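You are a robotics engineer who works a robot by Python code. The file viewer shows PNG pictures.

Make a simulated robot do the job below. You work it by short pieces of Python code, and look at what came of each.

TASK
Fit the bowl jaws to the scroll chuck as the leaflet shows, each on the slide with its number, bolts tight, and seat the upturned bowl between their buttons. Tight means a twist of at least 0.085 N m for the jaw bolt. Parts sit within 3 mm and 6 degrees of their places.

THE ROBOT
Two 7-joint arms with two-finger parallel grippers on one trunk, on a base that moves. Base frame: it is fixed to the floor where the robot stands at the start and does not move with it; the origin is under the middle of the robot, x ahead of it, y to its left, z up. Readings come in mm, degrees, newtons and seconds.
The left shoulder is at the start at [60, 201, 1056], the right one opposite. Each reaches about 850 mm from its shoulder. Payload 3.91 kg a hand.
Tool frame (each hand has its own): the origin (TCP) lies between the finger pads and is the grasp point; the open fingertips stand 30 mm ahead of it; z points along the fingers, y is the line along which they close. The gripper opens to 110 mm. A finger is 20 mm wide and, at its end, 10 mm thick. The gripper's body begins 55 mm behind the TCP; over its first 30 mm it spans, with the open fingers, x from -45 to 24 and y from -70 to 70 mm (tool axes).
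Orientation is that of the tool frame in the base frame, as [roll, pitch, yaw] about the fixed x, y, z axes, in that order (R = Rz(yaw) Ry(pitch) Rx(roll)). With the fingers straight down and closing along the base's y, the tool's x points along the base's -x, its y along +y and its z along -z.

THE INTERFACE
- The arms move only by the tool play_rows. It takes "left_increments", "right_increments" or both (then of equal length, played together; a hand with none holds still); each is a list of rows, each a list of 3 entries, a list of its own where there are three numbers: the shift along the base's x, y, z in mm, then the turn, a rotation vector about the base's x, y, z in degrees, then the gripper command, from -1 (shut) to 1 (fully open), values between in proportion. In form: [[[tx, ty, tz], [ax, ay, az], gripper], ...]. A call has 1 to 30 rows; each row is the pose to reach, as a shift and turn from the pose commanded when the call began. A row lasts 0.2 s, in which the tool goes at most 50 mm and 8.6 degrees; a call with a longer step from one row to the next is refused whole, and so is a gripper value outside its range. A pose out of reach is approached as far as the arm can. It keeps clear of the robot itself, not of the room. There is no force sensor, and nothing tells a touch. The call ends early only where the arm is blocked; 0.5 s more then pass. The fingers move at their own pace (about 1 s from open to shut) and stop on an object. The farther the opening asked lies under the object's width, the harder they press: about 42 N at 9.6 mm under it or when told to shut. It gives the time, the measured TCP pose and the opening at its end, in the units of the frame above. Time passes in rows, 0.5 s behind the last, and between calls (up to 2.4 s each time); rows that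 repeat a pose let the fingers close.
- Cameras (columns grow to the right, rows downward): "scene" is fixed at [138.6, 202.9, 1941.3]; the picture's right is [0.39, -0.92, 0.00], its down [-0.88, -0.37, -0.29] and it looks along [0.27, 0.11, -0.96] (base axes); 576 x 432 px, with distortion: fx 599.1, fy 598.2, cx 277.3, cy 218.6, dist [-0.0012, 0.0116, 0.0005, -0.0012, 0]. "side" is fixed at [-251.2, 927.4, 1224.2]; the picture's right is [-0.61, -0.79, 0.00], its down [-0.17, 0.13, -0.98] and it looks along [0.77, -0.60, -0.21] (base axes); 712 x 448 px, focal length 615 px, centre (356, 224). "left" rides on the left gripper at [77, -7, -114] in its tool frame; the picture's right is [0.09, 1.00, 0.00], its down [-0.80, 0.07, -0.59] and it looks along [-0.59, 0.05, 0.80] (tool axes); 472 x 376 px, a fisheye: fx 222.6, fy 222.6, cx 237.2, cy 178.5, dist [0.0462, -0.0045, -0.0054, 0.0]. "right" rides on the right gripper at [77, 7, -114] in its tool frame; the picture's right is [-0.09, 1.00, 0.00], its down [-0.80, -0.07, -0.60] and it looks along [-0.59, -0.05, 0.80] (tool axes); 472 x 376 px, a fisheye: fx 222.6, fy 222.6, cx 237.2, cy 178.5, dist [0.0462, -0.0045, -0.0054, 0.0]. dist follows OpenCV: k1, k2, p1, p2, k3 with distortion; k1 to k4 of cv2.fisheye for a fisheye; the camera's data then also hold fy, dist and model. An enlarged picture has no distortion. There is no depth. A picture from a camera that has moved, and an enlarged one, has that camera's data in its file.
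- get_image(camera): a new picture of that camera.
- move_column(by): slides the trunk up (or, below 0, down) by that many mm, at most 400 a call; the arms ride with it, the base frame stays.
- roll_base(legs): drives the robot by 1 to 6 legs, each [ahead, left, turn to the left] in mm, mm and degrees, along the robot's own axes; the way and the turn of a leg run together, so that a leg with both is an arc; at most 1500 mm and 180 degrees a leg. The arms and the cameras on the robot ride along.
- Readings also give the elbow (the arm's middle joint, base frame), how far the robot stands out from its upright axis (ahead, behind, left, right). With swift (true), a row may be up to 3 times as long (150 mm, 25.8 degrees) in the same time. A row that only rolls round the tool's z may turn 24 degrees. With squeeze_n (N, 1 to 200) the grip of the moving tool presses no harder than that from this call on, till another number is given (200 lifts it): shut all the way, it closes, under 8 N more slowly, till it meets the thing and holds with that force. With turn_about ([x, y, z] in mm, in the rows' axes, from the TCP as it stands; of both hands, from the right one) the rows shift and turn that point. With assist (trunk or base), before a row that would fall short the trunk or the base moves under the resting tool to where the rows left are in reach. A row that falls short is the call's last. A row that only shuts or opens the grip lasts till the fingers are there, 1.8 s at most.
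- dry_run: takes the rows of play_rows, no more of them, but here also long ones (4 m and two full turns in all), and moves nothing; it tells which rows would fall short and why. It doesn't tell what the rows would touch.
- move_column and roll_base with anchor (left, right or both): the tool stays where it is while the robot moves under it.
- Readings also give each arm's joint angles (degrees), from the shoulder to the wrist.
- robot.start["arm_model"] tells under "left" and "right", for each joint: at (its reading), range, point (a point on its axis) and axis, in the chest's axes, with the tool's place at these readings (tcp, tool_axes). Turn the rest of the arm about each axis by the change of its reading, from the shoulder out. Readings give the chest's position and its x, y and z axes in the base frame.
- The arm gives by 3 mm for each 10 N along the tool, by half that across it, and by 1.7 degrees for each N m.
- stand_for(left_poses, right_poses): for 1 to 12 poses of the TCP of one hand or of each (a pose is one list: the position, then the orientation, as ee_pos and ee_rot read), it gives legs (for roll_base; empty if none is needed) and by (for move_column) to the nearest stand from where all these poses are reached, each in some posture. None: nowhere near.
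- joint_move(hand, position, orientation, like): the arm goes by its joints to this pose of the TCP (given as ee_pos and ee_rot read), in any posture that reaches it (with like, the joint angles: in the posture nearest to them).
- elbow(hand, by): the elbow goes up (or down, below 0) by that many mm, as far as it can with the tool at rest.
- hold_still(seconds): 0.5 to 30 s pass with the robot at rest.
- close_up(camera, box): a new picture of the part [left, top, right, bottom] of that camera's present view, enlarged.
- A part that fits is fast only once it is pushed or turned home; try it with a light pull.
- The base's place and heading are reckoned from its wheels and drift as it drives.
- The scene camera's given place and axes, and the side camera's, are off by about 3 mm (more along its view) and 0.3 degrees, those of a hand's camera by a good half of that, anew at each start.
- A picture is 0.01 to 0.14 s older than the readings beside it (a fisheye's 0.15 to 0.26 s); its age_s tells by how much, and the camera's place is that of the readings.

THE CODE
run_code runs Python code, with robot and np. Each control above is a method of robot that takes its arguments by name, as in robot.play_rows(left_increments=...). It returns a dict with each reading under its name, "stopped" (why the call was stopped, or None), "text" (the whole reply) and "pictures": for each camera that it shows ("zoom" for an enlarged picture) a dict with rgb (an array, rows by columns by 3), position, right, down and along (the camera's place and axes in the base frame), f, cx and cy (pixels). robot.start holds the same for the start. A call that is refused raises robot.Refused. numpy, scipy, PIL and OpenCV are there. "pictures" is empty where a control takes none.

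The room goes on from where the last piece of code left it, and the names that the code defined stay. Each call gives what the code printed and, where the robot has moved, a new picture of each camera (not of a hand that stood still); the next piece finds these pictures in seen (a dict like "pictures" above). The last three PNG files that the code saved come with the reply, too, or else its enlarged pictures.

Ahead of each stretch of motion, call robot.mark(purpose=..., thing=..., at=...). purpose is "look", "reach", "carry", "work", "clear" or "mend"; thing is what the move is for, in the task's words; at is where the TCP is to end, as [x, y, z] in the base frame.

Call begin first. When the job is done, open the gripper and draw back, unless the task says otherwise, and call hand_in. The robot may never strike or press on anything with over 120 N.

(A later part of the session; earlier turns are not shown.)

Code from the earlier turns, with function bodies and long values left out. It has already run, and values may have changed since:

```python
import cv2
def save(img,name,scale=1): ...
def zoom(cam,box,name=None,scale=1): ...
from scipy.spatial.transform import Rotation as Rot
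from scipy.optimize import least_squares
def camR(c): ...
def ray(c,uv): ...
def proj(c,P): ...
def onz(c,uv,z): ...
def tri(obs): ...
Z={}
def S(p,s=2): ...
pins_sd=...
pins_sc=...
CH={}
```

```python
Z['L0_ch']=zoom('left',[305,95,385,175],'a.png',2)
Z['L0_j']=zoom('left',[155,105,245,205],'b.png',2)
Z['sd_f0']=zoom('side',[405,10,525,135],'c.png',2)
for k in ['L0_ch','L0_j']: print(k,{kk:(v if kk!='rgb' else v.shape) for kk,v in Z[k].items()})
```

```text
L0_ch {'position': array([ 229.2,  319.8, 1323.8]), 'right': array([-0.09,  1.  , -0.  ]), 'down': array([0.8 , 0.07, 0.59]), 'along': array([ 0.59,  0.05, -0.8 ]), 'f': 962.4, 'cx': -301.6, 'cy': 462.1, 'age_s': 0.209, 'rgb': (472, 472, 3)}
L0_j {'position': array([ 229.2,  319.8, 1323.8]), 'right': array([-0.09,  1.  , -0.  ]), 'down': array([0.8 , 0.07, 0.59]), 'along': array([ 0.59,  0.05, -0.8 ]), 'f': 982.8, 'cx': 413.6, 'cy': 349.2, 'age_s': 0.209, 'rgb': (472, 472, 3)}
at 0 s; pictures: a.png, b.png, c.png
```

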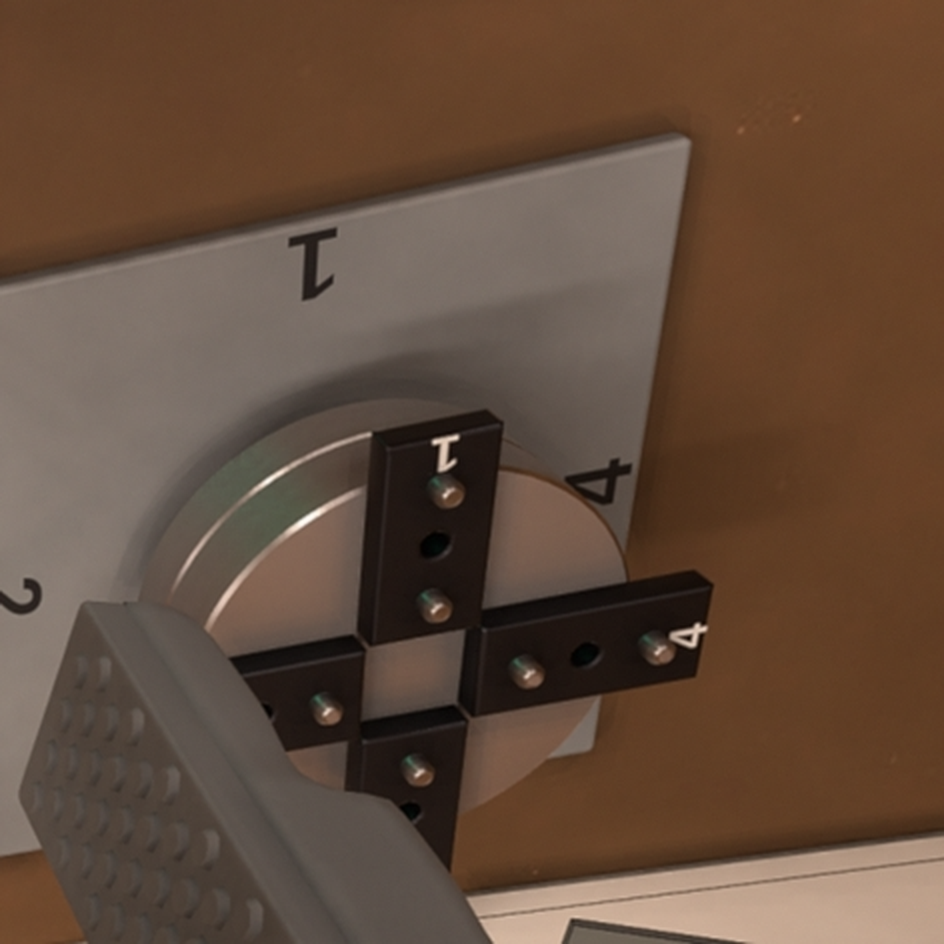

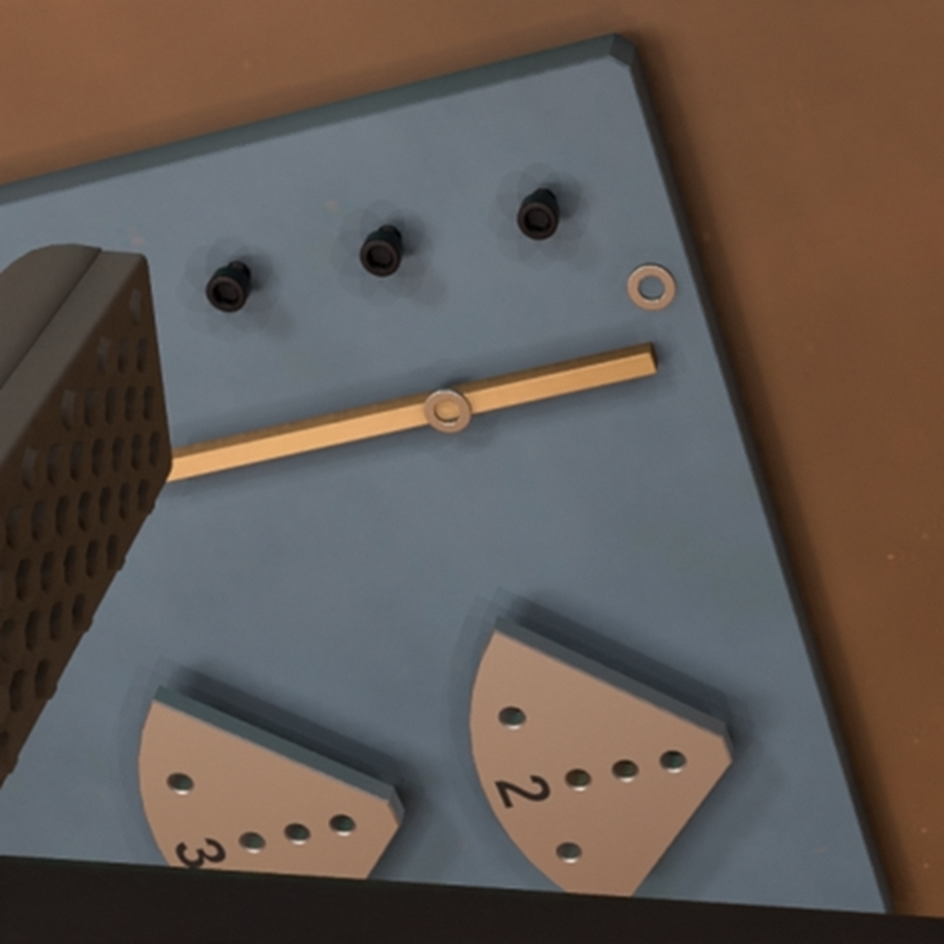

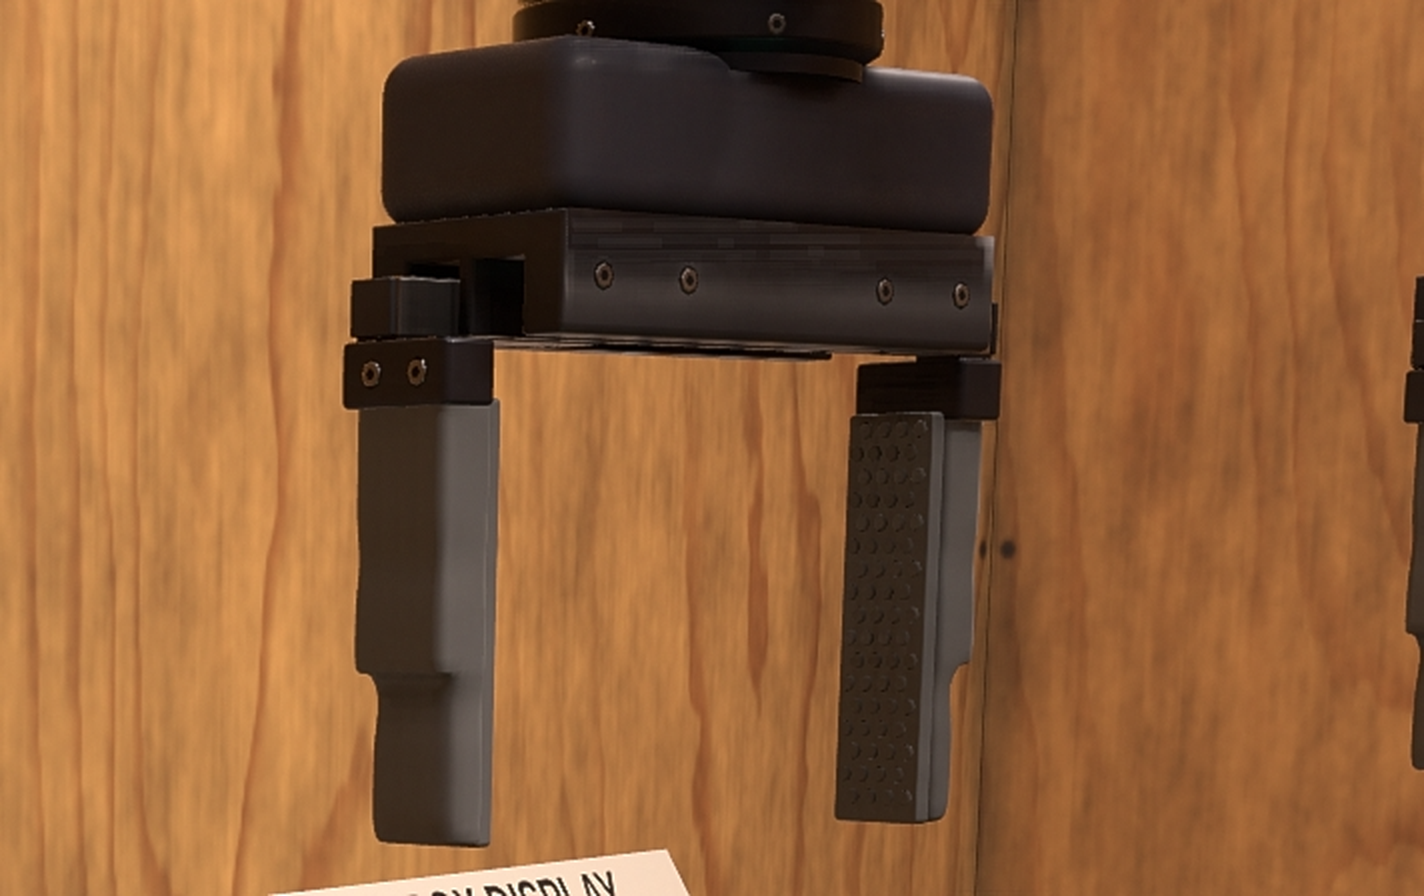

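```python
Z['sc_bolts']=zoom('scene',[284,192,384,267],'a.png',2)
Z['sc_btn']=zoom('scene',[402,192,502,267],'b.png',2)
Z['sc_bowl']=zoom('scene',[405,80,535,180],'c.png',2)
```

```text
at 0 s; pictures: a.png, b.png, c.png
```

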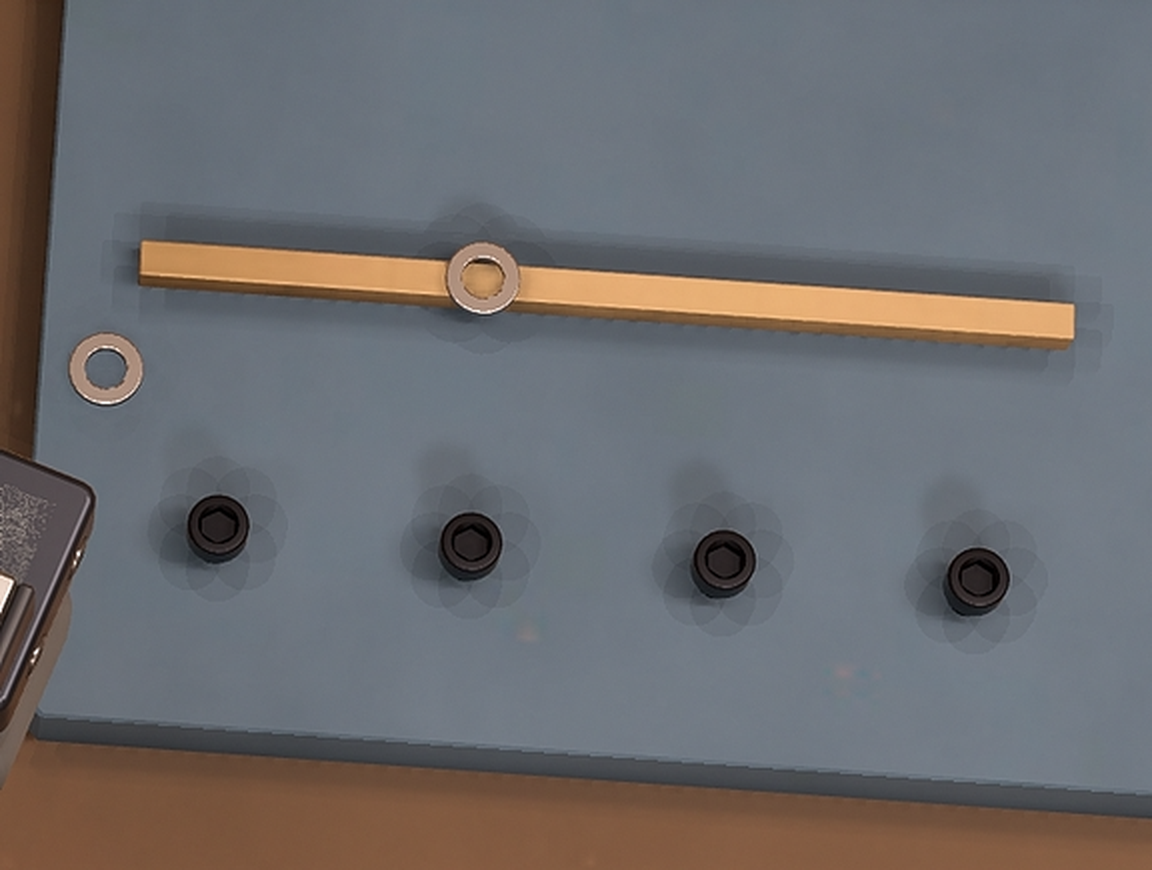

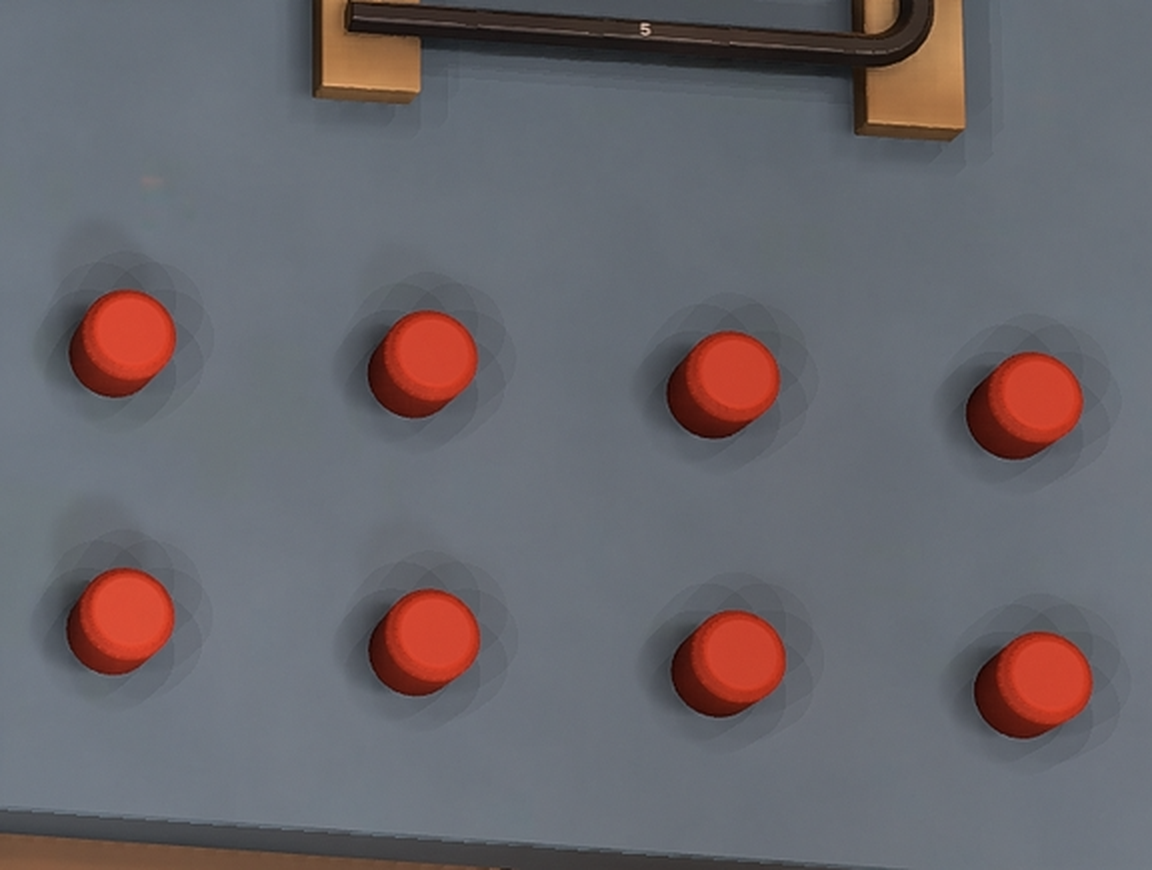

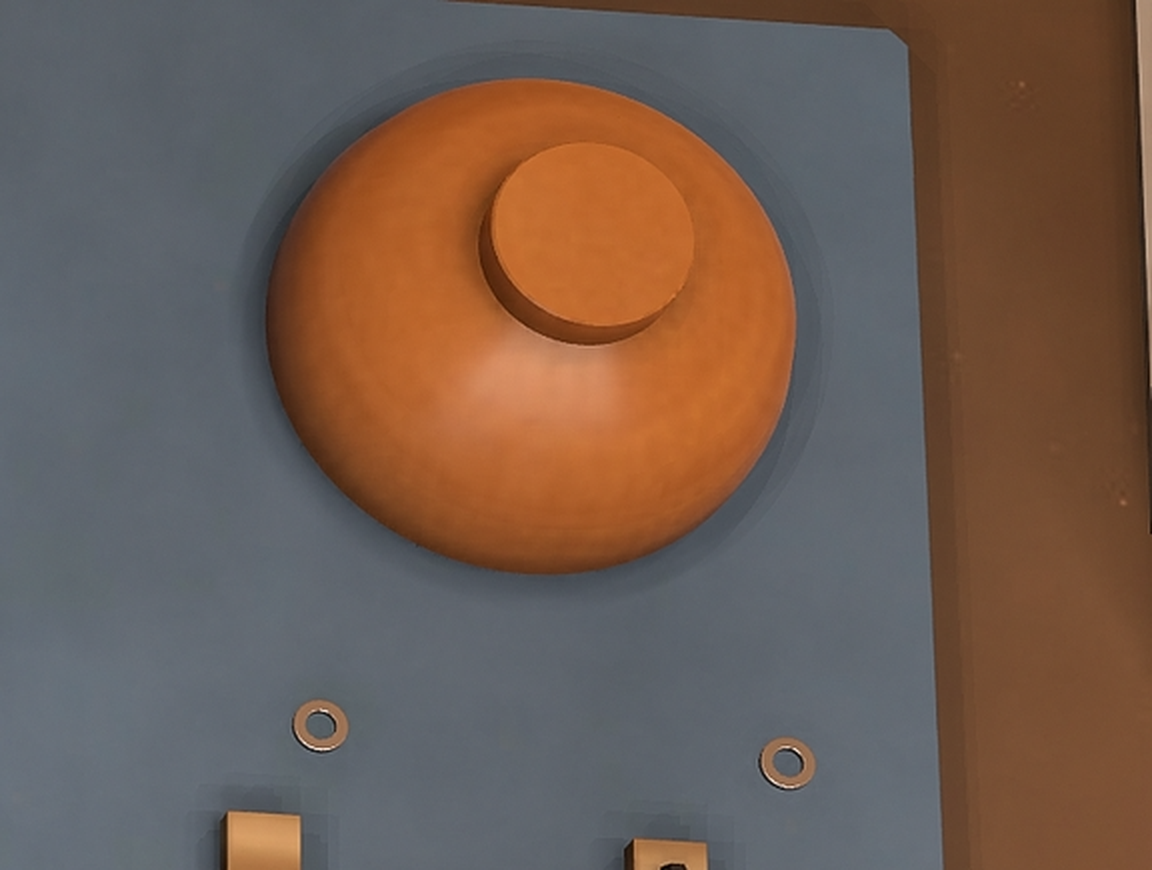

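```python
Z['R0_btn']=zoom('right',[205,125,295,205],'a.png',2)
Z['R0_ch']=zoom('right',[412,85,472,155],'b.png',2)
Z['sd_bolts']=zoom('side',[380,270,498,344],'c.png',2)
```

```text
at 0 s; pictures: a.png, b.png, c.png
```

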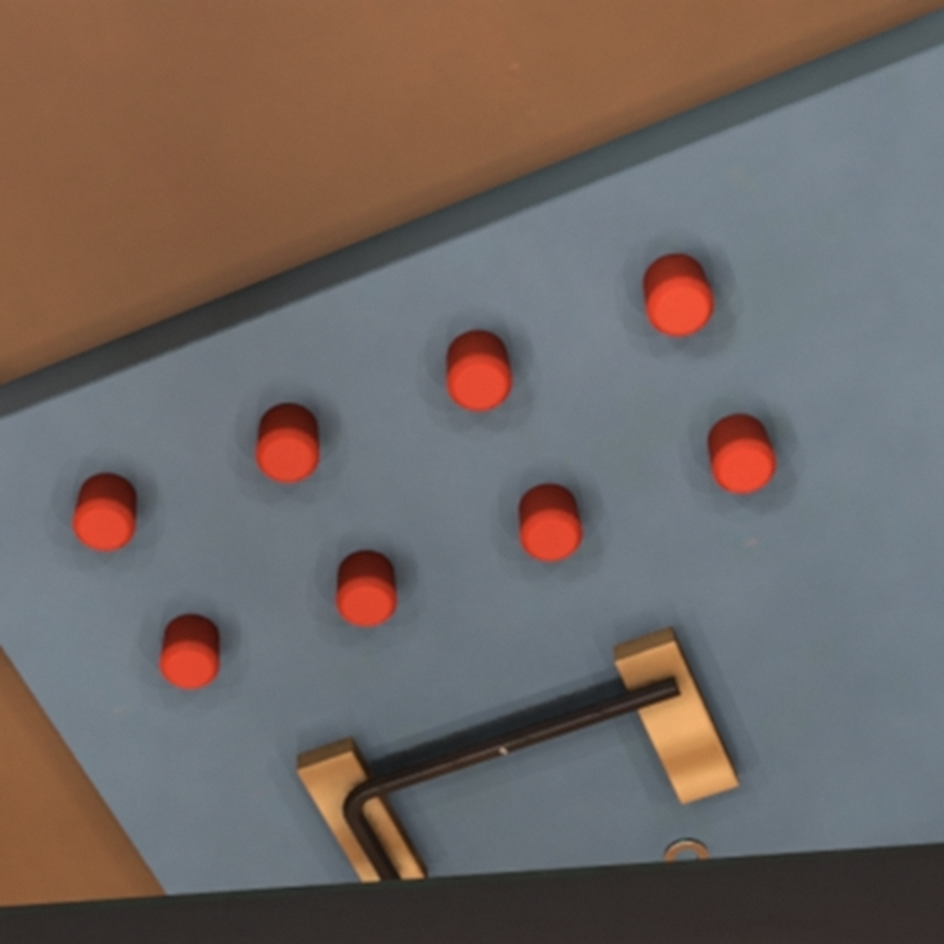

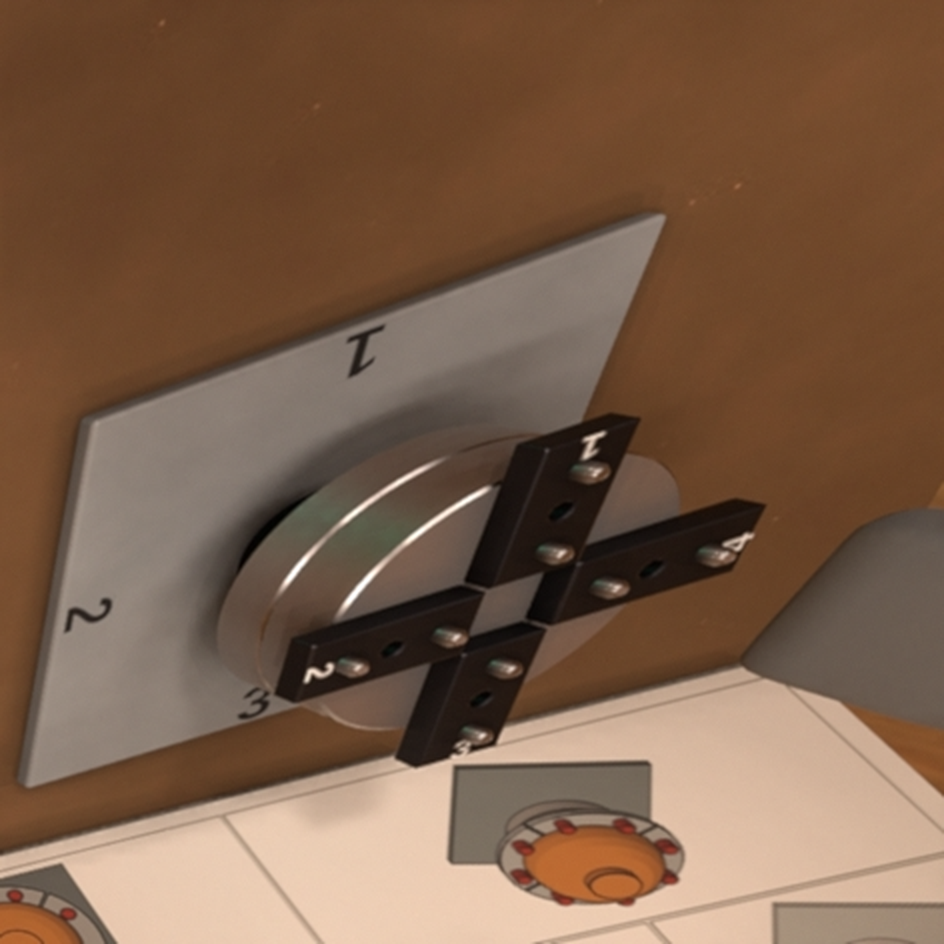

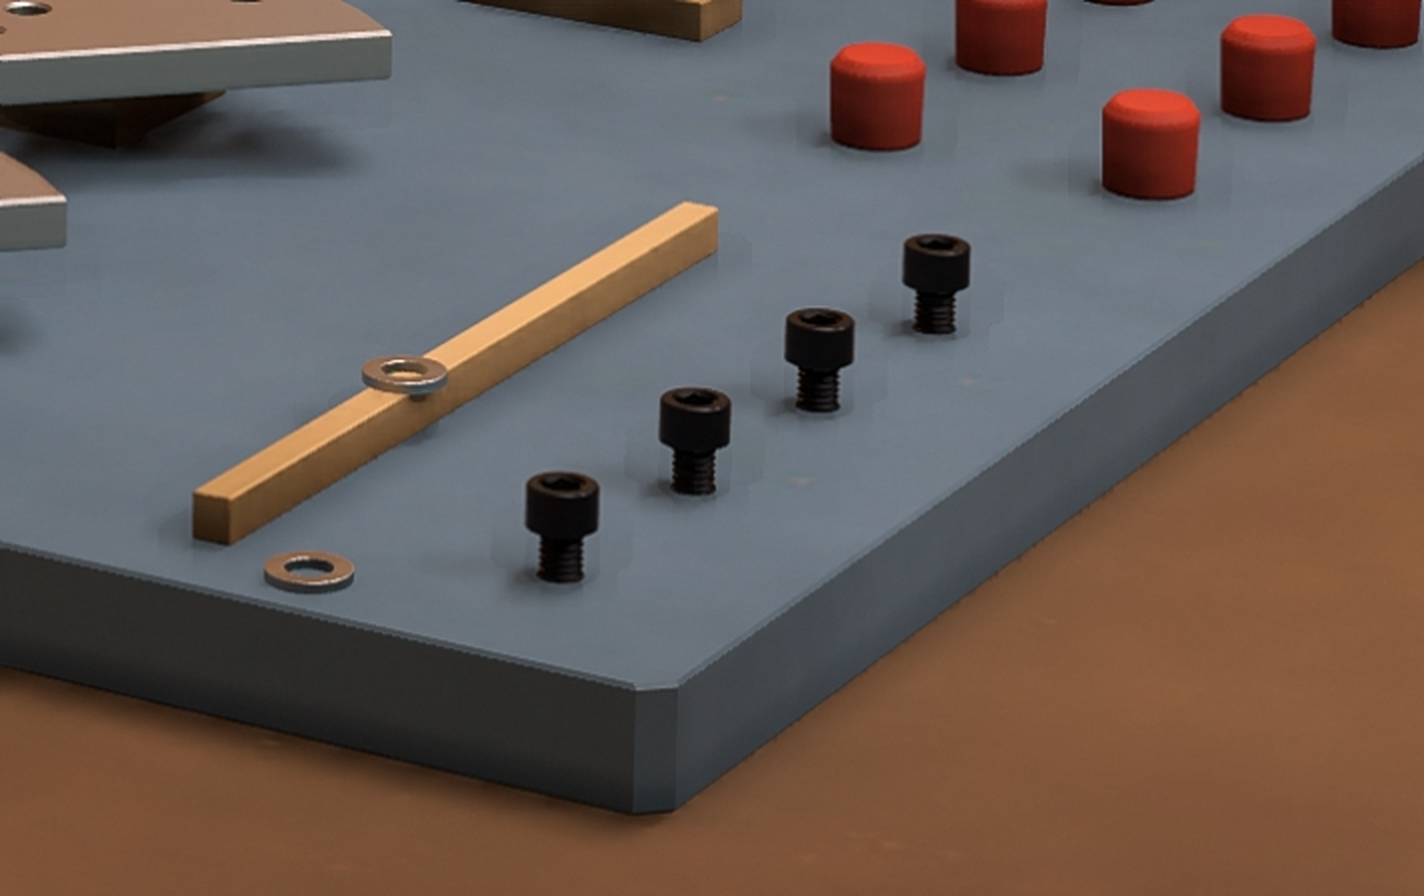

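```python
Z['L0_fa']=zoom('left',[120,110,190,180],'a.png',2)
Z['L0_fb']=zoom('left',[290,125,360,195],'b.png',2)
Z['sd_f1']=zoom('side',[545,20,663,130],'c.png',2)
```

```text
at 0 s; pictures: a.png, b.png, c.png
```

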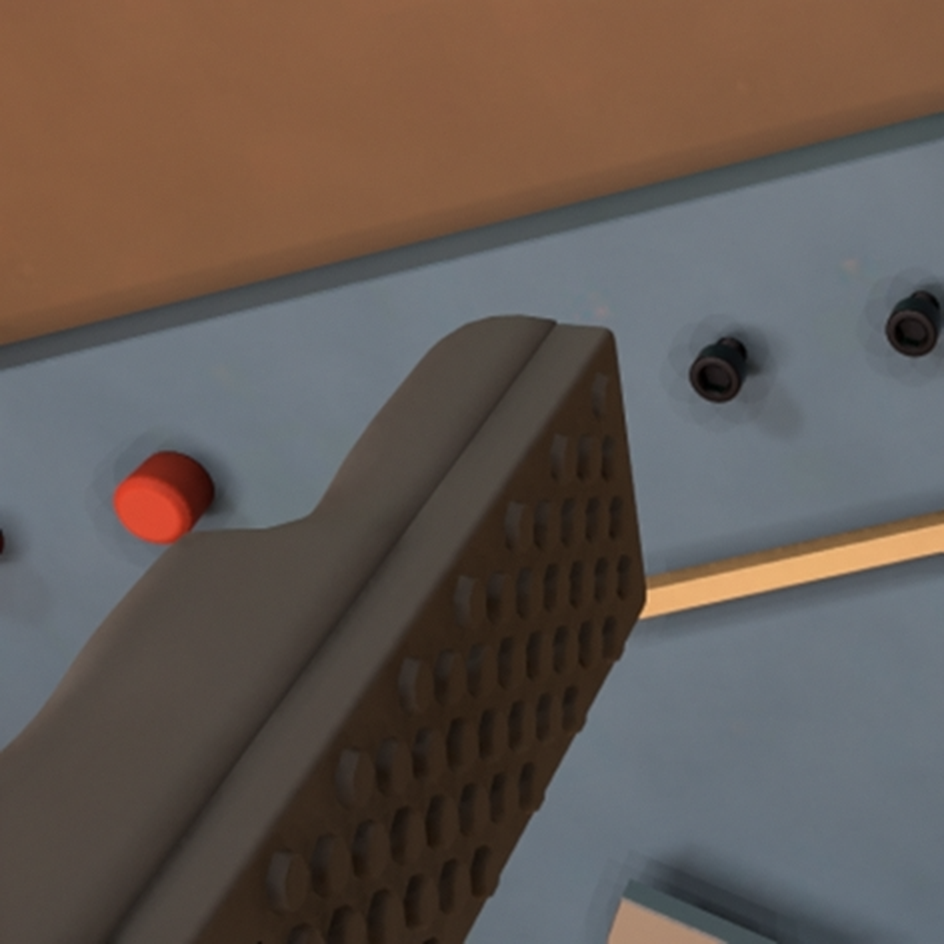

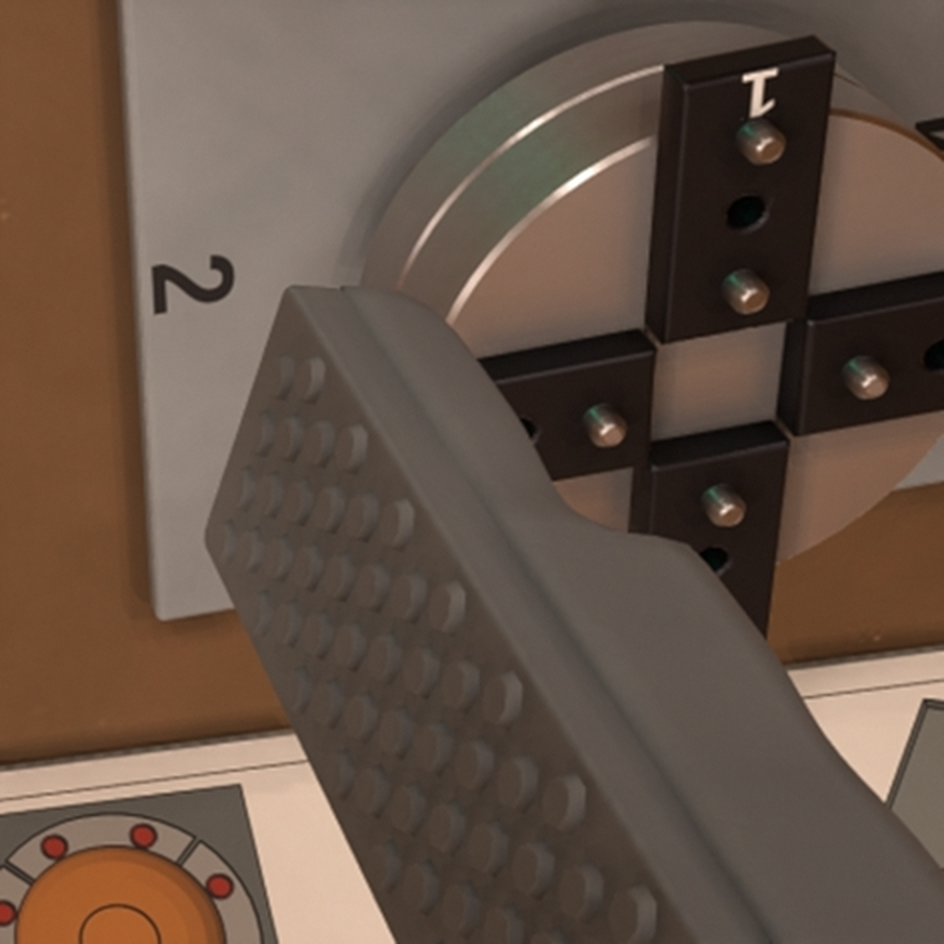

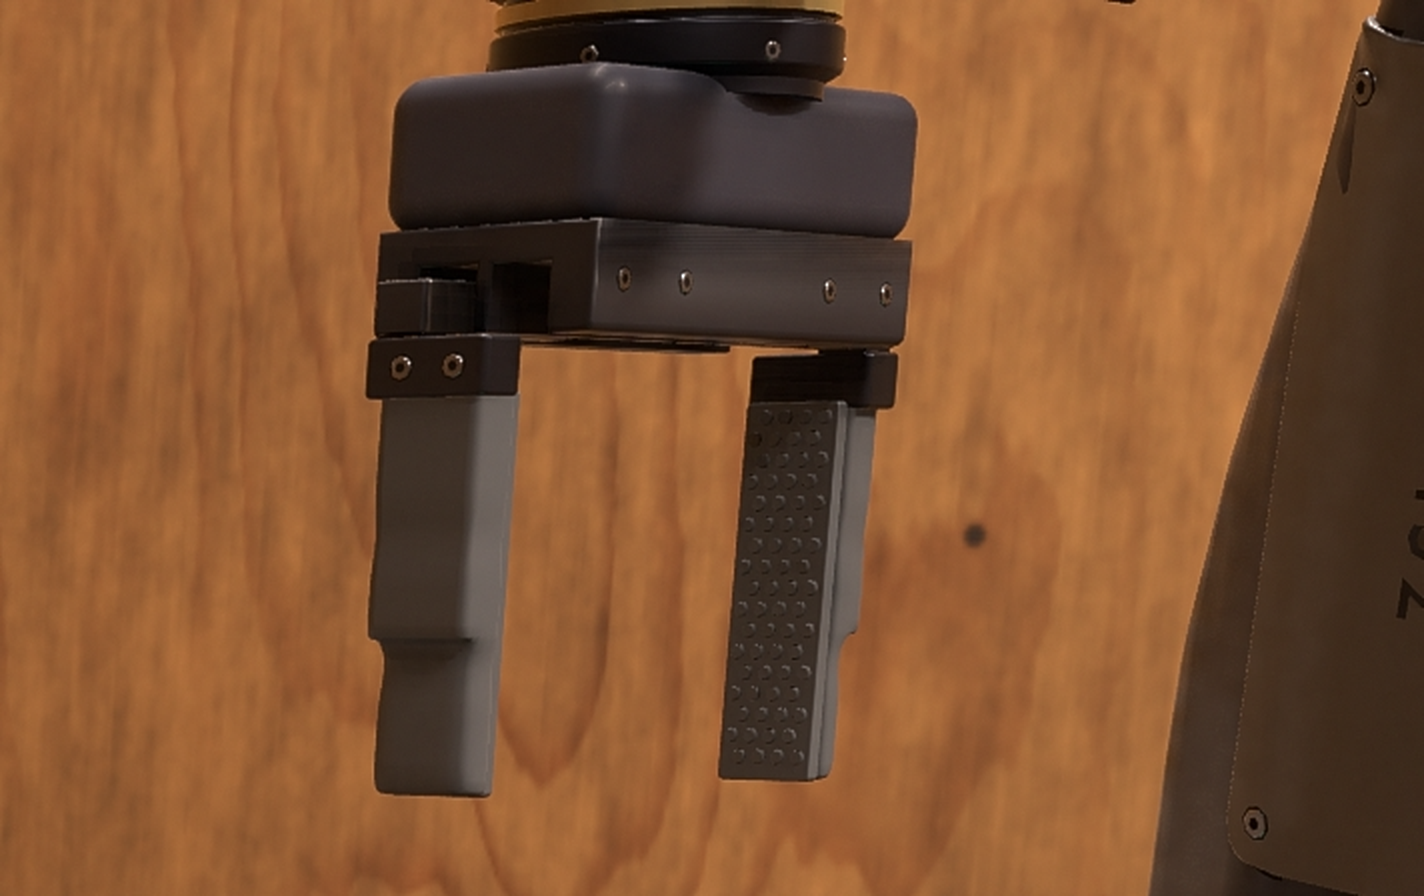

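```python
def RofE(e): return Rot.from_euler('xyz',e,degrees=True).as_matrix()
def pose_of(r,h): return np.array(r[h+'_ee_pos'],float),RofE(r[h+'_ee_rot'])
for h in ['left','right']:
    p,R=pose_of(robot.start,h); c=robot.start['pictures'][h]
    print(h,p,robot.start[h+'_ee_rot'],R.T@(c['position']-p)); print(np.round(camR(c)@R,4).tolist())
POSES={'L0':pose_of(robot.start,'left'),'R0':pose_of(robot.start,'right')}
META={}
for k in Z:
    META[k]=('side',None) if k.startswith('sd') else ('scene',None) if k.startswith('sc') else ('left',k[:2]) if k[0]=='L' else ('right',k[:2])
OBS=[]  # (pic, point, uv, sigma)
def add(pic,d,s=2,sig=0.8):
    for k,v in d.items(): OBS.append((pic,k,S(v,s),sig))
add('sd_ch',{'p'+k:v for k,v in pins_sd.items()}); add('sc_ch',{'p'+k:v for k,v in pins_sc.items()})
add('L0_ch',{'p1o':(449,494),'p1h':(435,544),'p1i':(436,609),'p2i':(329,712),'p3i':(420,773),'p4i':(530,675),'p4h':(585,655),'p4o':(661,651)})
add('L0_fb',{'p1o':(766,147),'p1h':(747,212),'p1i':(749,295),'p2i':(608,429),'p3i':(727,510),'p4i':(872,381)})
add('R0_ch',{'p1o':(603,473),'p1h':(562,510),'p1i':(566,554),'p2i':(461,637),'p2h':(392,648),'p2o':(363,668),'p3i':(517,669),'p3h':(482,699),'p4i':(622,589),'p4h':(652,569),'p4o':(727,556)},sig=1.2)
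add('sc_j14',{'j1i':(142,379),'j1h':(225,384),'j1o':(308,389),'j1a':(380,260),'j1b':(367,529),'j4i':(739,405),'j4h':(822,410),'j4o':(906,415),'j4a':(973,286),'j4b':(968,555),'j1ca':(359,111),'j1cb':(332,683),'j4ca':(948,137),'j4cb':(936,710)})
add('sc_j23',{'j2i':(144,387),'j2h':(230,392),'j2o':(316,398),'j2a':(390,260),'j2b':(376,548),'j3i':(753,428),'j3h':(839,434),'j3o':(926,440),'j3a':(996,301),'j3b':(990,589),'j2ca':(369,101),'j2cb':(339,710),'j3ca':(970,141),'j3cb':(957,751)})
add('sd_jaws',{'j1i':(191,396),'j1h':(239,377),'j1o':(286,359),'j1a':(217,326),'j1b':(429,366),'j4i':(503,270),'j4h':(545,254),'j4o':(586,238),'j4a':(516,208),'j4b':(720,244),
 'j2i':(753,519),'j2h':(798,498),'j2o':(843,478),'j2a':(757,439),'j2b':(997,485),'j3i':(1053,379),'j3h':(1092,361),'j3o':(1130,344),'j3a':(1045,310),'j3b':(1274,350),
 'j1ca':(87,310),'j1cb':(539,397),'j4ca':(391,195),'j4cb':(828,271),'j2ca':(610,421),'j2cb':(1124,519),'j3ca':(906,295),'j3cb':(1398,380),'wA':(1328,833),'wC':(1372,302)})
add('L0_j',{'j2i':(672,761),'j2h':(625,770),'j2o':(578,779),'j2a':(568,852),'j2b':(512,717),'j3i':(342,824),'j3h':(297,833),'j3o':(252,841),'j3b':(180,783),'wA':(651,287),'wB':(447,412),'b1':(537,219),'b2':(380,256),'b3':(227,292)})
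add('sc_bolts',{'wA':(106,368),'wB':(483,277),'b1':(218,524),'b2':(471,542),'b3':(724,559),'b4':(978,577)})
add('sd_bolts',{'wA':(309,567),'wB':(404,370),'b1':(562,483),'b2':(695,398),'b3':(820,319),'b4':(937,244),'k1':(878,53),'k5':(1151,100),'k6':(1268,26)})
add('sc_btn',{'k1':(130,334),'k2':(431,355),'k3':(733,375),'k4':(1036,396),'k5':(128,612),'k6':(433,633),'k7':(739,654),'k8':(1045,675)})
add('sd_tray',{'k1':(685,462),'k2':(806,392),'k3':(919,328),'k4':(1026,266),'k5':(952,508),'k6':(1066,435),'k7':(1174,368),'k8':(1275,303),'wC':(180,349),'wD':(446,225),'wB':(222,773),'b2':(507,800),'b3':(628,723),'b4':(743,650)})
add('sc_bowl',{'wC':(320,725),'wD':(788,763)})
add('R0_btn',{'k5':(679,307),'k6':(479,383),'k7':(287,455),'k8':(104,524),'k1':(743,466),'k2':(550,535),'k3':(366,600),'k4':(189,663)},sig=1.2)
# fingertip pad corners: names T:<pose>:x:y  (tool frame)
TP={}
def addtool(pic,pose,name,xyz,uv,s=2,sig=1.5):
    OBS.append((pic,('T',pose,name,tuple(xyz)),S(uv,s),sig))
addtool('L0_fa','L0','c',(1,-1,55),(611,328)); addtool('L0_fa','L0','c',(-1,-1,55),(648,605))
addtool('L0_fb','L0','c',(1,1,55),(288,287)); addtool('L0_fb','L0','c',(-1,1,55),(204,541))
addtool('sd_f0','L0','c',(-1,-1,55),(835,819)); addtool('sd_f0','L0','c',(1,-1,55),(917,824)); addtool('sd_f0','L0','c',(1,1,55),(490,845))
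addtool('sd_f1','R0','c',(-1,-1,55),(718,778)); addtool('sd_f1','R0','c',(1,-1,55),(807,781)); addtool('sd_f1','R0','c',(1,1,55),(491,796))
CAMS=['scene','side','left','right']
def corr_cam(c,x,dp=None,pose=None):
    c=dict(c); R=camR(c); p=np.array(c['position'],float)+R.T@x[:3]
    R=Rot.from_rotvec(np.radians(x[3:6])).as_matrix()@R
    if dp is not None:
        Q=Rot.from_rotvec(np.radians(dp[3:])).as_matrix(); p=pose[0]+dp[:3]+Q@(p-pose[0]); R=R@Q.T
    c['position']=p;c['right'],c['down'],c['along']=R; return c
def bundle(verbose=True,psig=(0.25,0.06)):
    global CAL,PTS,DP,FT
    names=sorted({o[1] for o in OBS if isinstance(o[1],str)})
    names=[n for n in names if len({META[o[0]] for o in OBS if o[1]==n})>1]
    ob=[o for o in OBS if not isinstance(o[1],str) or o[1] in names]
    pk=sorted(POSES); 
    x0=np.concatenate([np.zeros(24),np.zeros(6*len(pk)),[10,0,30]]+[tri([(Z[o[0]],o[2]) for o in ob if o[1]==n])[0] for n in names])
    i1=24+6*len(pk); ni={n:i for i,n in enumerate(names)}
    bypic={}
    for o in ob: bypic.setdefault(o[0],[]).append(o)
    def res(x,det=False):
        out=[];dd=[]
        P=x[i1+3:].reshape(-1,3); dps=dict(zip(pk,x[24:i1].reshape(-1,6))); ft=x[i1:i1+3]
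        for pic,os_ in bypic.items():
            cam,ps=META[pic]; i=CAMS.index(cam)
            c=corr_cam(Z[pic],x[6*i:6*i+6],dps.get(ps),POSES.get(ps))
            X=[]
            for o in os_:
                if isinstance(o[1],str): X.append(P[ni[o[1]]])
                else:
                    _,pp,nm,q=o[1]; p,R=POSES[pp]; d=dps[pp]
                    loc=np.array([q[0]*ft[0],q[1]*(q[2]+ft[1]),ft[2]])
                    X.append(p+d[:3]+Rot.from_rotvec(np.radians(d[3:])).as_matrix()@R@loc)
            e=np.atleast_2d(proj(c,X))-np.array([o[2] for o in os_])
            out.append((e/np.array([o[3] for o in os_])[:,None]).ravel())
            if det: dd+= [(pic,o[1],ee) for o,ee in zip(os_,e)]
        if det: return dd
        out.append(x[:24]/np.array([3,3,5,.3,.3,.3]*2+[1.8,1.8,2.5,.18,.18,.18]*2))
        out.append(x[24:i1]/np.tile([psig[0]]*3+[psig[1]]*3,len(pk)))
        out.append((ft-[10,0,30])/[.7,.4,.4])
        for grp in LEVEL:
            g=[P[ni[n]][2] for n in grp if n in ni]
            if g: out.append((np.array(g)-np.mean(g))/0.15)
        return np.concatenate(out)
    s=least_squares(res,x0,loss='soft_l1',f_scale=2)
    x=s.x; CAL={c:x[6*i:6*i+6] for i,c in enumerate(CAMS)}; PTS={n:x[i1+3:].reshape(-1,3)[i] for n,i in ni.items()}; DP=dict(zip(pk,x[24:i1].reshape(-1,6))); FT=x[i1:i1+3]
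    cov=np.linalg.inv(s.jac.T@s.jac); sd=np.sqrt(np.diag(cov))
    if verbose:
        print('cost',s.cost,len(s.fun))
        for i,c in enumerate(CAMS): print(c,CAL[c],sd[6*i:6*i+6])
        print(DP,FT)
        for pic,n,e in res(x,True):
            if np.linalg.norm(e)>2: print('  big',pic,n,e)
    global PSD; PSD={n:sd[i1+3:].reshape(-1,3)[i] for n,i in ni.items()}
LEVEL=[['p%d%s'%(i,t) for i in range(1,5) for t in 'io'],['p%dh'%i for i in range(1,5)],['j%d%s'%(i,t) for i in range(1,5) for t in ['i','h','o','a','b']],['k%d'%i for i in range(1,9)],['b%d'%i for i in range(1,5)],['wA','wC','wD']]
bundle()
for n in PTS: print(n,PTS[n],PSD[n])
```

```text
left [ 304.9  324.7 1209.1] [180.0, 0.1, -180.0] [  75.5    -4.9  -114.83]
[[0.0883, 0.9961, 0.0007], [-0.8022, 0.0715, -0.5928], [-0.5905, 0.0517, 0.8054]]
right [ 308.5   12.4 1212.9] [180.0, -0.1, 180.0] [  78.6     7.5  -113.76]
[[-0.0886, 0.9961, 0.0006], [-0.7999, -0.0708, -0.596], [-0.5936, -0.0533, 0.803]]
cost 41.234466071384134 440
scene [ 2.9  -1.13  8.25  0.46 -0.09  0.11] [2.31 2.17 2.35 0.12 0.13 0.07]
side [-0.35  1.33 -0.67 -0.09 -0.01 -0.14] [1.15 0.87 2.59 0.04 0.08 0.05]
left [-2.83 -1.37 -3.13 -0.06 -0.08 -0.03] [0.36 0.39 0.65 0.1  0.11 0.07]
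right [ 1.65  0.95  2.37  0.1   0.05 -0.09] [1.3  1.32 1.17 0.14 0.12 0.09]
{'L0': array([-0.04, -0.01,  0.03,  0.02,  0.  , -0.  ]), 'R0': array([ 0.02,  0.02, -0.01, -0.  , -0.01, -0.01])} [ 9.81  1.05 29.95]
b1 [417.92 264.59 880.54] [0.86 0.64 1.15]
b2 [430.73 226.72 880.56] [0.9  0.68 1.14]
b3 [443.58 188.94 880.54] [0.96 0.74 1.14]
b4 [456.54 150.9  880.53] [1.03 0.82 1.15]
j1a [730.39 311.93 889.79] [1.82 0.83 1.18]
j1b [682.54 295.72 889.83] [1.66 0.78 1.17]
j1ca [755.68 325.48 889.55] [1.91 0.87 1.26]
j1cb [653.94 290.86 889.69] [1.57 0.76 1.22]
j1h [698.42 327.51 889.83] [1.7  0.82 1.18]
j1i [693.88 340.8  889.8 ] [1.68 0.83 1.18]
j1o [702.95 314.25 889.83] [1.72 0.81 1.18]
j2a [608.08 275.18 889.8 ] [1.42 0.73 1.17]
j2b [560.03 258.95 889.82] [1.27 0.7  1.17]
j2ca [633.61 288.95 889.43] [1.51 0.75 1.21]
j2cb [531.56 254.21 889.88] [1.2  0.7  1.17]
j2h [576.07 290.73 889.81] [1.31 0.71 1.17]
j2i [571.5  303.99 889.8 ] [1.29 0.71 1.17]
j2o [580.5  277.41 889.8 ] [1.33 0.71 1.17]
j3a [639.93 181.11 889.83] [1.57 0.8  1.17]
j3b [592.09 164.88 889.83] [1.42 0.82 1.17]
j3ca [665.39 194.84 889.55] [1.66 0.8  1.22]
j3cb [563.58 160.17 889.92] [1.35 0.81 1.18]
j3h [607.84 196.64 889.85] [1.46 0.78 1.17]
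j3i [603.36 209.89 889.84] [1.44 0.76 1.17]
j3o [612.36 183.3  889.81] [1.48 0.8  1.17]
j4a [764.92 217.7  889.84] [1.98 0.85 1.18]
j4b [717.2  201.47 889.83] [1.82 0.82 1.18]
j4ca [790.17 231.29 889.63] [2.08 0.86 1.27]
j4cb [688.3  196.72 889.83] [1.74 0.81 1.23]
j4h [733.   233.21 889.82] [1.86 0.82 1.18]
j4i [728.5  246.46 889.81] [1.84 0.81 1.18]
j4o [737.62 219.85 889.83] [1.88 0.83 1.18]
k1 [525.58  90.05 881.87] [1.27 0.93 1.15]
k2 [540.86  44.68 881.9 ] [1.36 1.04 1.16]
k3 [556.29  -0.61 881.86] [1.44 1.17 1.16]
k4 [571.67 -46.06 881.88] [1.52 1.3  1.16]
k5 [482.15  75.26 881.86] [1.14 0.97 1.15]
k6 [497.57  29.95 881.86] [1.23 1.08 1.15]
k7 [512.94 -15.49 881.86] [1.31 1.21 1.16]
k8 [528.33 -60.83 881.9 ] [1.4  1.34 1.16]
p1h [389.59 561.18 933.74] [0.78 1.01 1.04]
p1i [402.69 564.99 939.46] [0.8  1.02 1.03]
p1o [376.04 556.44 939.54] [0.75 0.98 1.02]
p2h [434.87 537.72 933.73] [0.87 0.98 1.04]
p2i [430.36 550.94 939.47] [0.85 1.   1.03]
p2o [438.76 524.52 939.51] [0.94 0.98 1.03]
p3h [457.88 582.99 933.73] [0.94 1.11 1.05]
p3i [444.59 578.53 939.49] [0.89 1.09 1.03]
p3o [471.32 587.18 939.52] [0.97 1.13 1.03]
p4h [412.87 606.38 933.74] [0.85 1.14 1.05]
p4i [416.82 592.82 939.55] [0.84 1.11 1.03]
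p4o [408.36 619.48 939.52] [0.84 1.17 1.03]
wA [437.93 291.59 869.15] [0.91 0.64 1.2 ]
wB [473.63 241.09 876.01] [1.03 0.68 1.17]
wC [658.43  78.06 869.15] [1.73 1.01 1.21]
wD [689.96 -19.36 869.16] [1.91 1.26 1.21]
at 0 s; pictures: none, as the robot has not moved
```

```python
def CC(k):
    cam,ps=META[k]; return corr_cam(Z[k],CAL[cam],DP.get(ps),POSES.get(ps))
sc=corr_cam(robot.start['pictures']['scene'],CAL['scene']); sd=corr_cam(robot.start['pictures']['side'],CAL['side'])
U=np.array([np.cos(np.radians(18.8)),np.sin(np.radians(18.8)),0]);V=np.array([-U[1],U[0],0])
for uv in [(10,293),(250,319),(480,333)]:
    P=onz(sc,uv,848);print(P,P@U,P@V)
zoom('scene',[150,290,520,432],'a.png',2)
zoom('side',[440,180,712,448],'b.png',2)
def topdown(yaw):
    # yaw = direction of the tool's x (camera side) in the base frame
    c,s=np.cos(np.radians(yaw)),np.sin(np.radians(yaw))
    return np.array([[c,s,0],[s,-c,0],[0,0,-1.]])
def eul(R): return Rot.from_matrix(R).as_euler('xyz',degrees=True).tolist()
print(onz(CC('sc_bowl'),S((593,234)),915))
ps=[[733,233,915]+eul(topdown(199)),[424,640,970]+eul(topdown(199)),[490,600,970]+eul(topdown(199)),[775,35,935]+eul(topdown(199)),[528,-61,900]+eul(topdown(199)),[418,265,900]+eul(topdown(199))]
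print(robot.stand_for(left_poses=ps)['text'])
```

```text
[122.12 717.65 848.  ] 346.874640414945 640.0070962442227
[248.21 296.74 848.  ] 330.5980903412562 200.9171461874909
[385.4  -92.95 848.  ] 334.8846532594355 -212.19141891471918
[767.91  65.04 915.  ]
legs: [[0.0, 150.0, 0.0], [0.0, 0.0, -60.0]]
by: 0.0
at 0 s; pictures: scene, side, a.png, b.png
```

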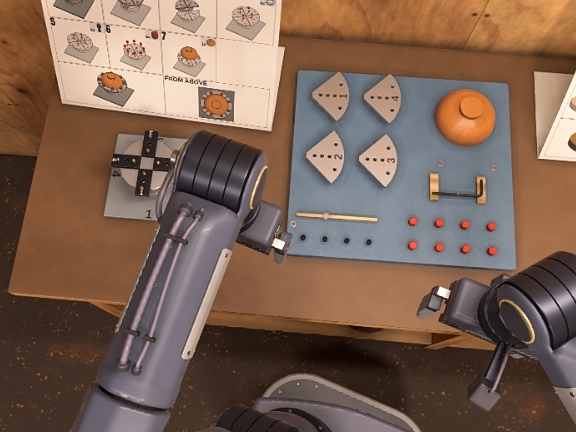

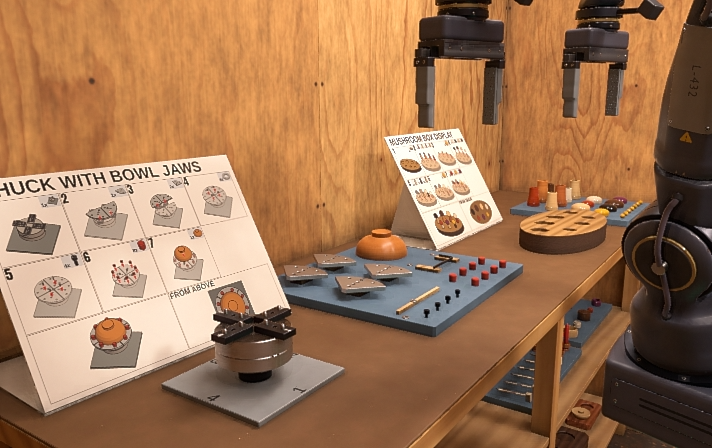

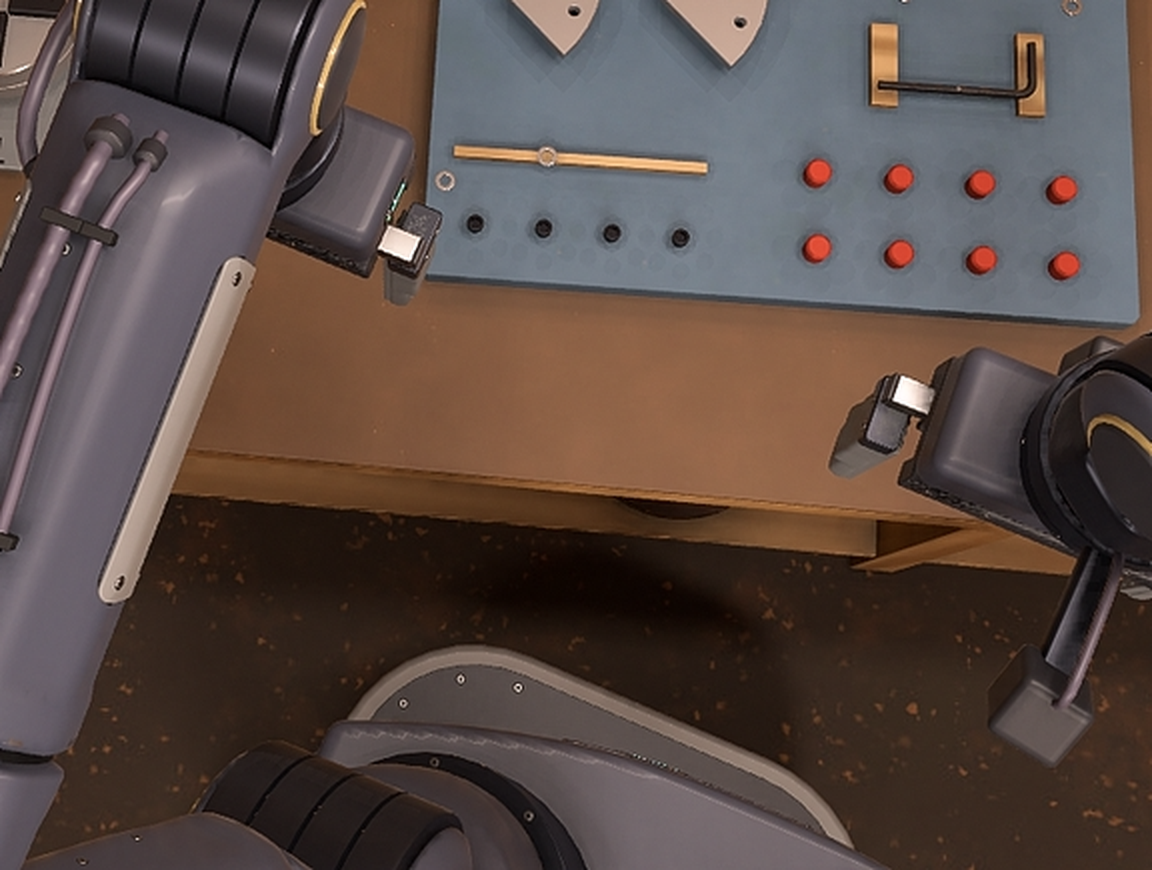

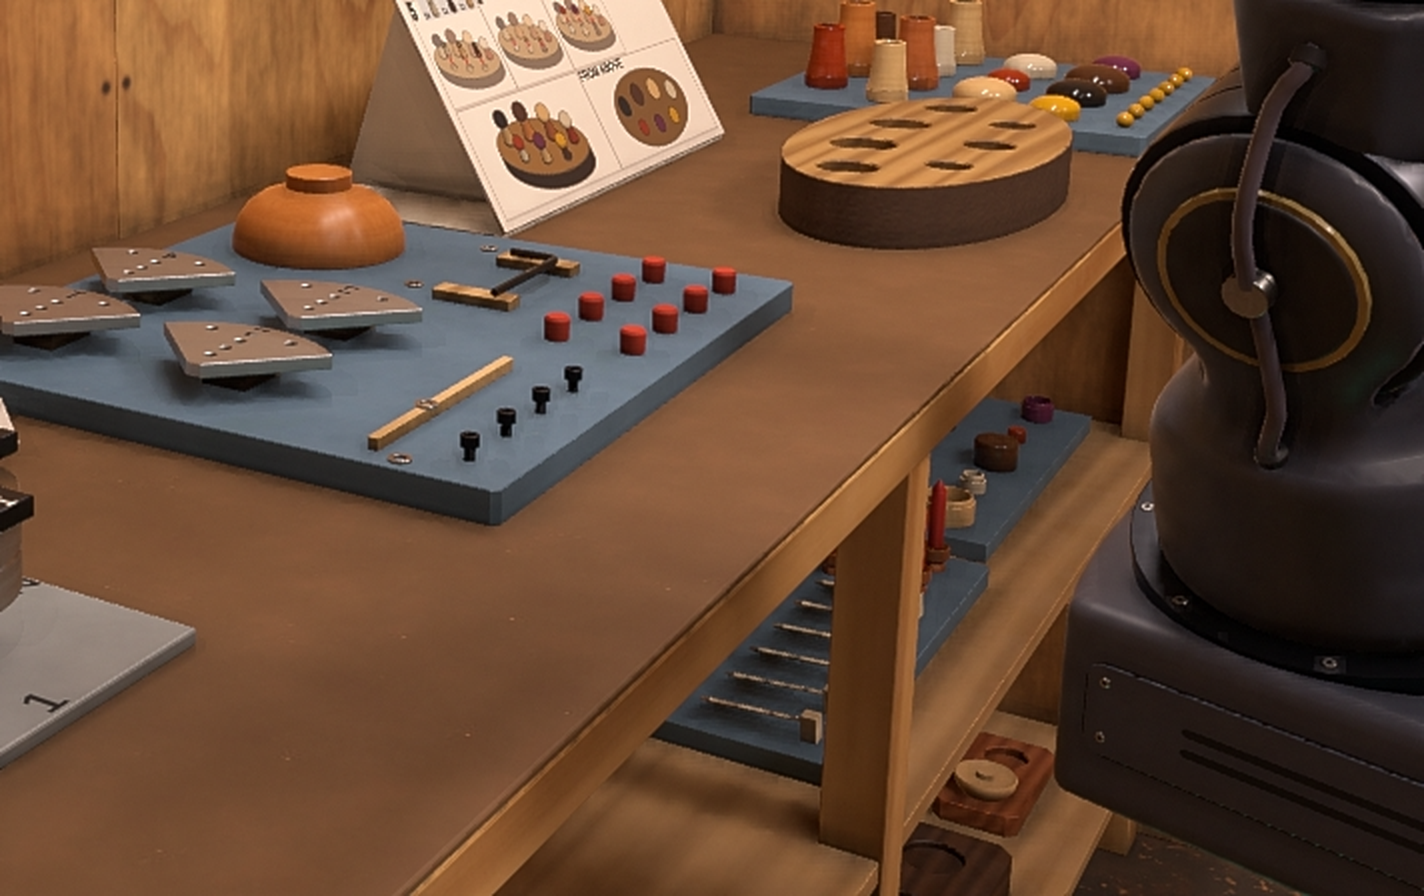

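```python
Z['sc_base']=zoom('scene',[240,340,440,432],'a.png',2); META['sc_base']=('scene',None)
Z['L0_base']=zoom('left',[90,0,260,80],'b.png',2); META['L0_base']=('left','L0')
Z['R0_base']=zoom('right',[150,0,310,90],'c.png',2); META['R0_base']=('right','R0')
```

```text
at 0 s; pictures: a.png, b.png, c.png
```

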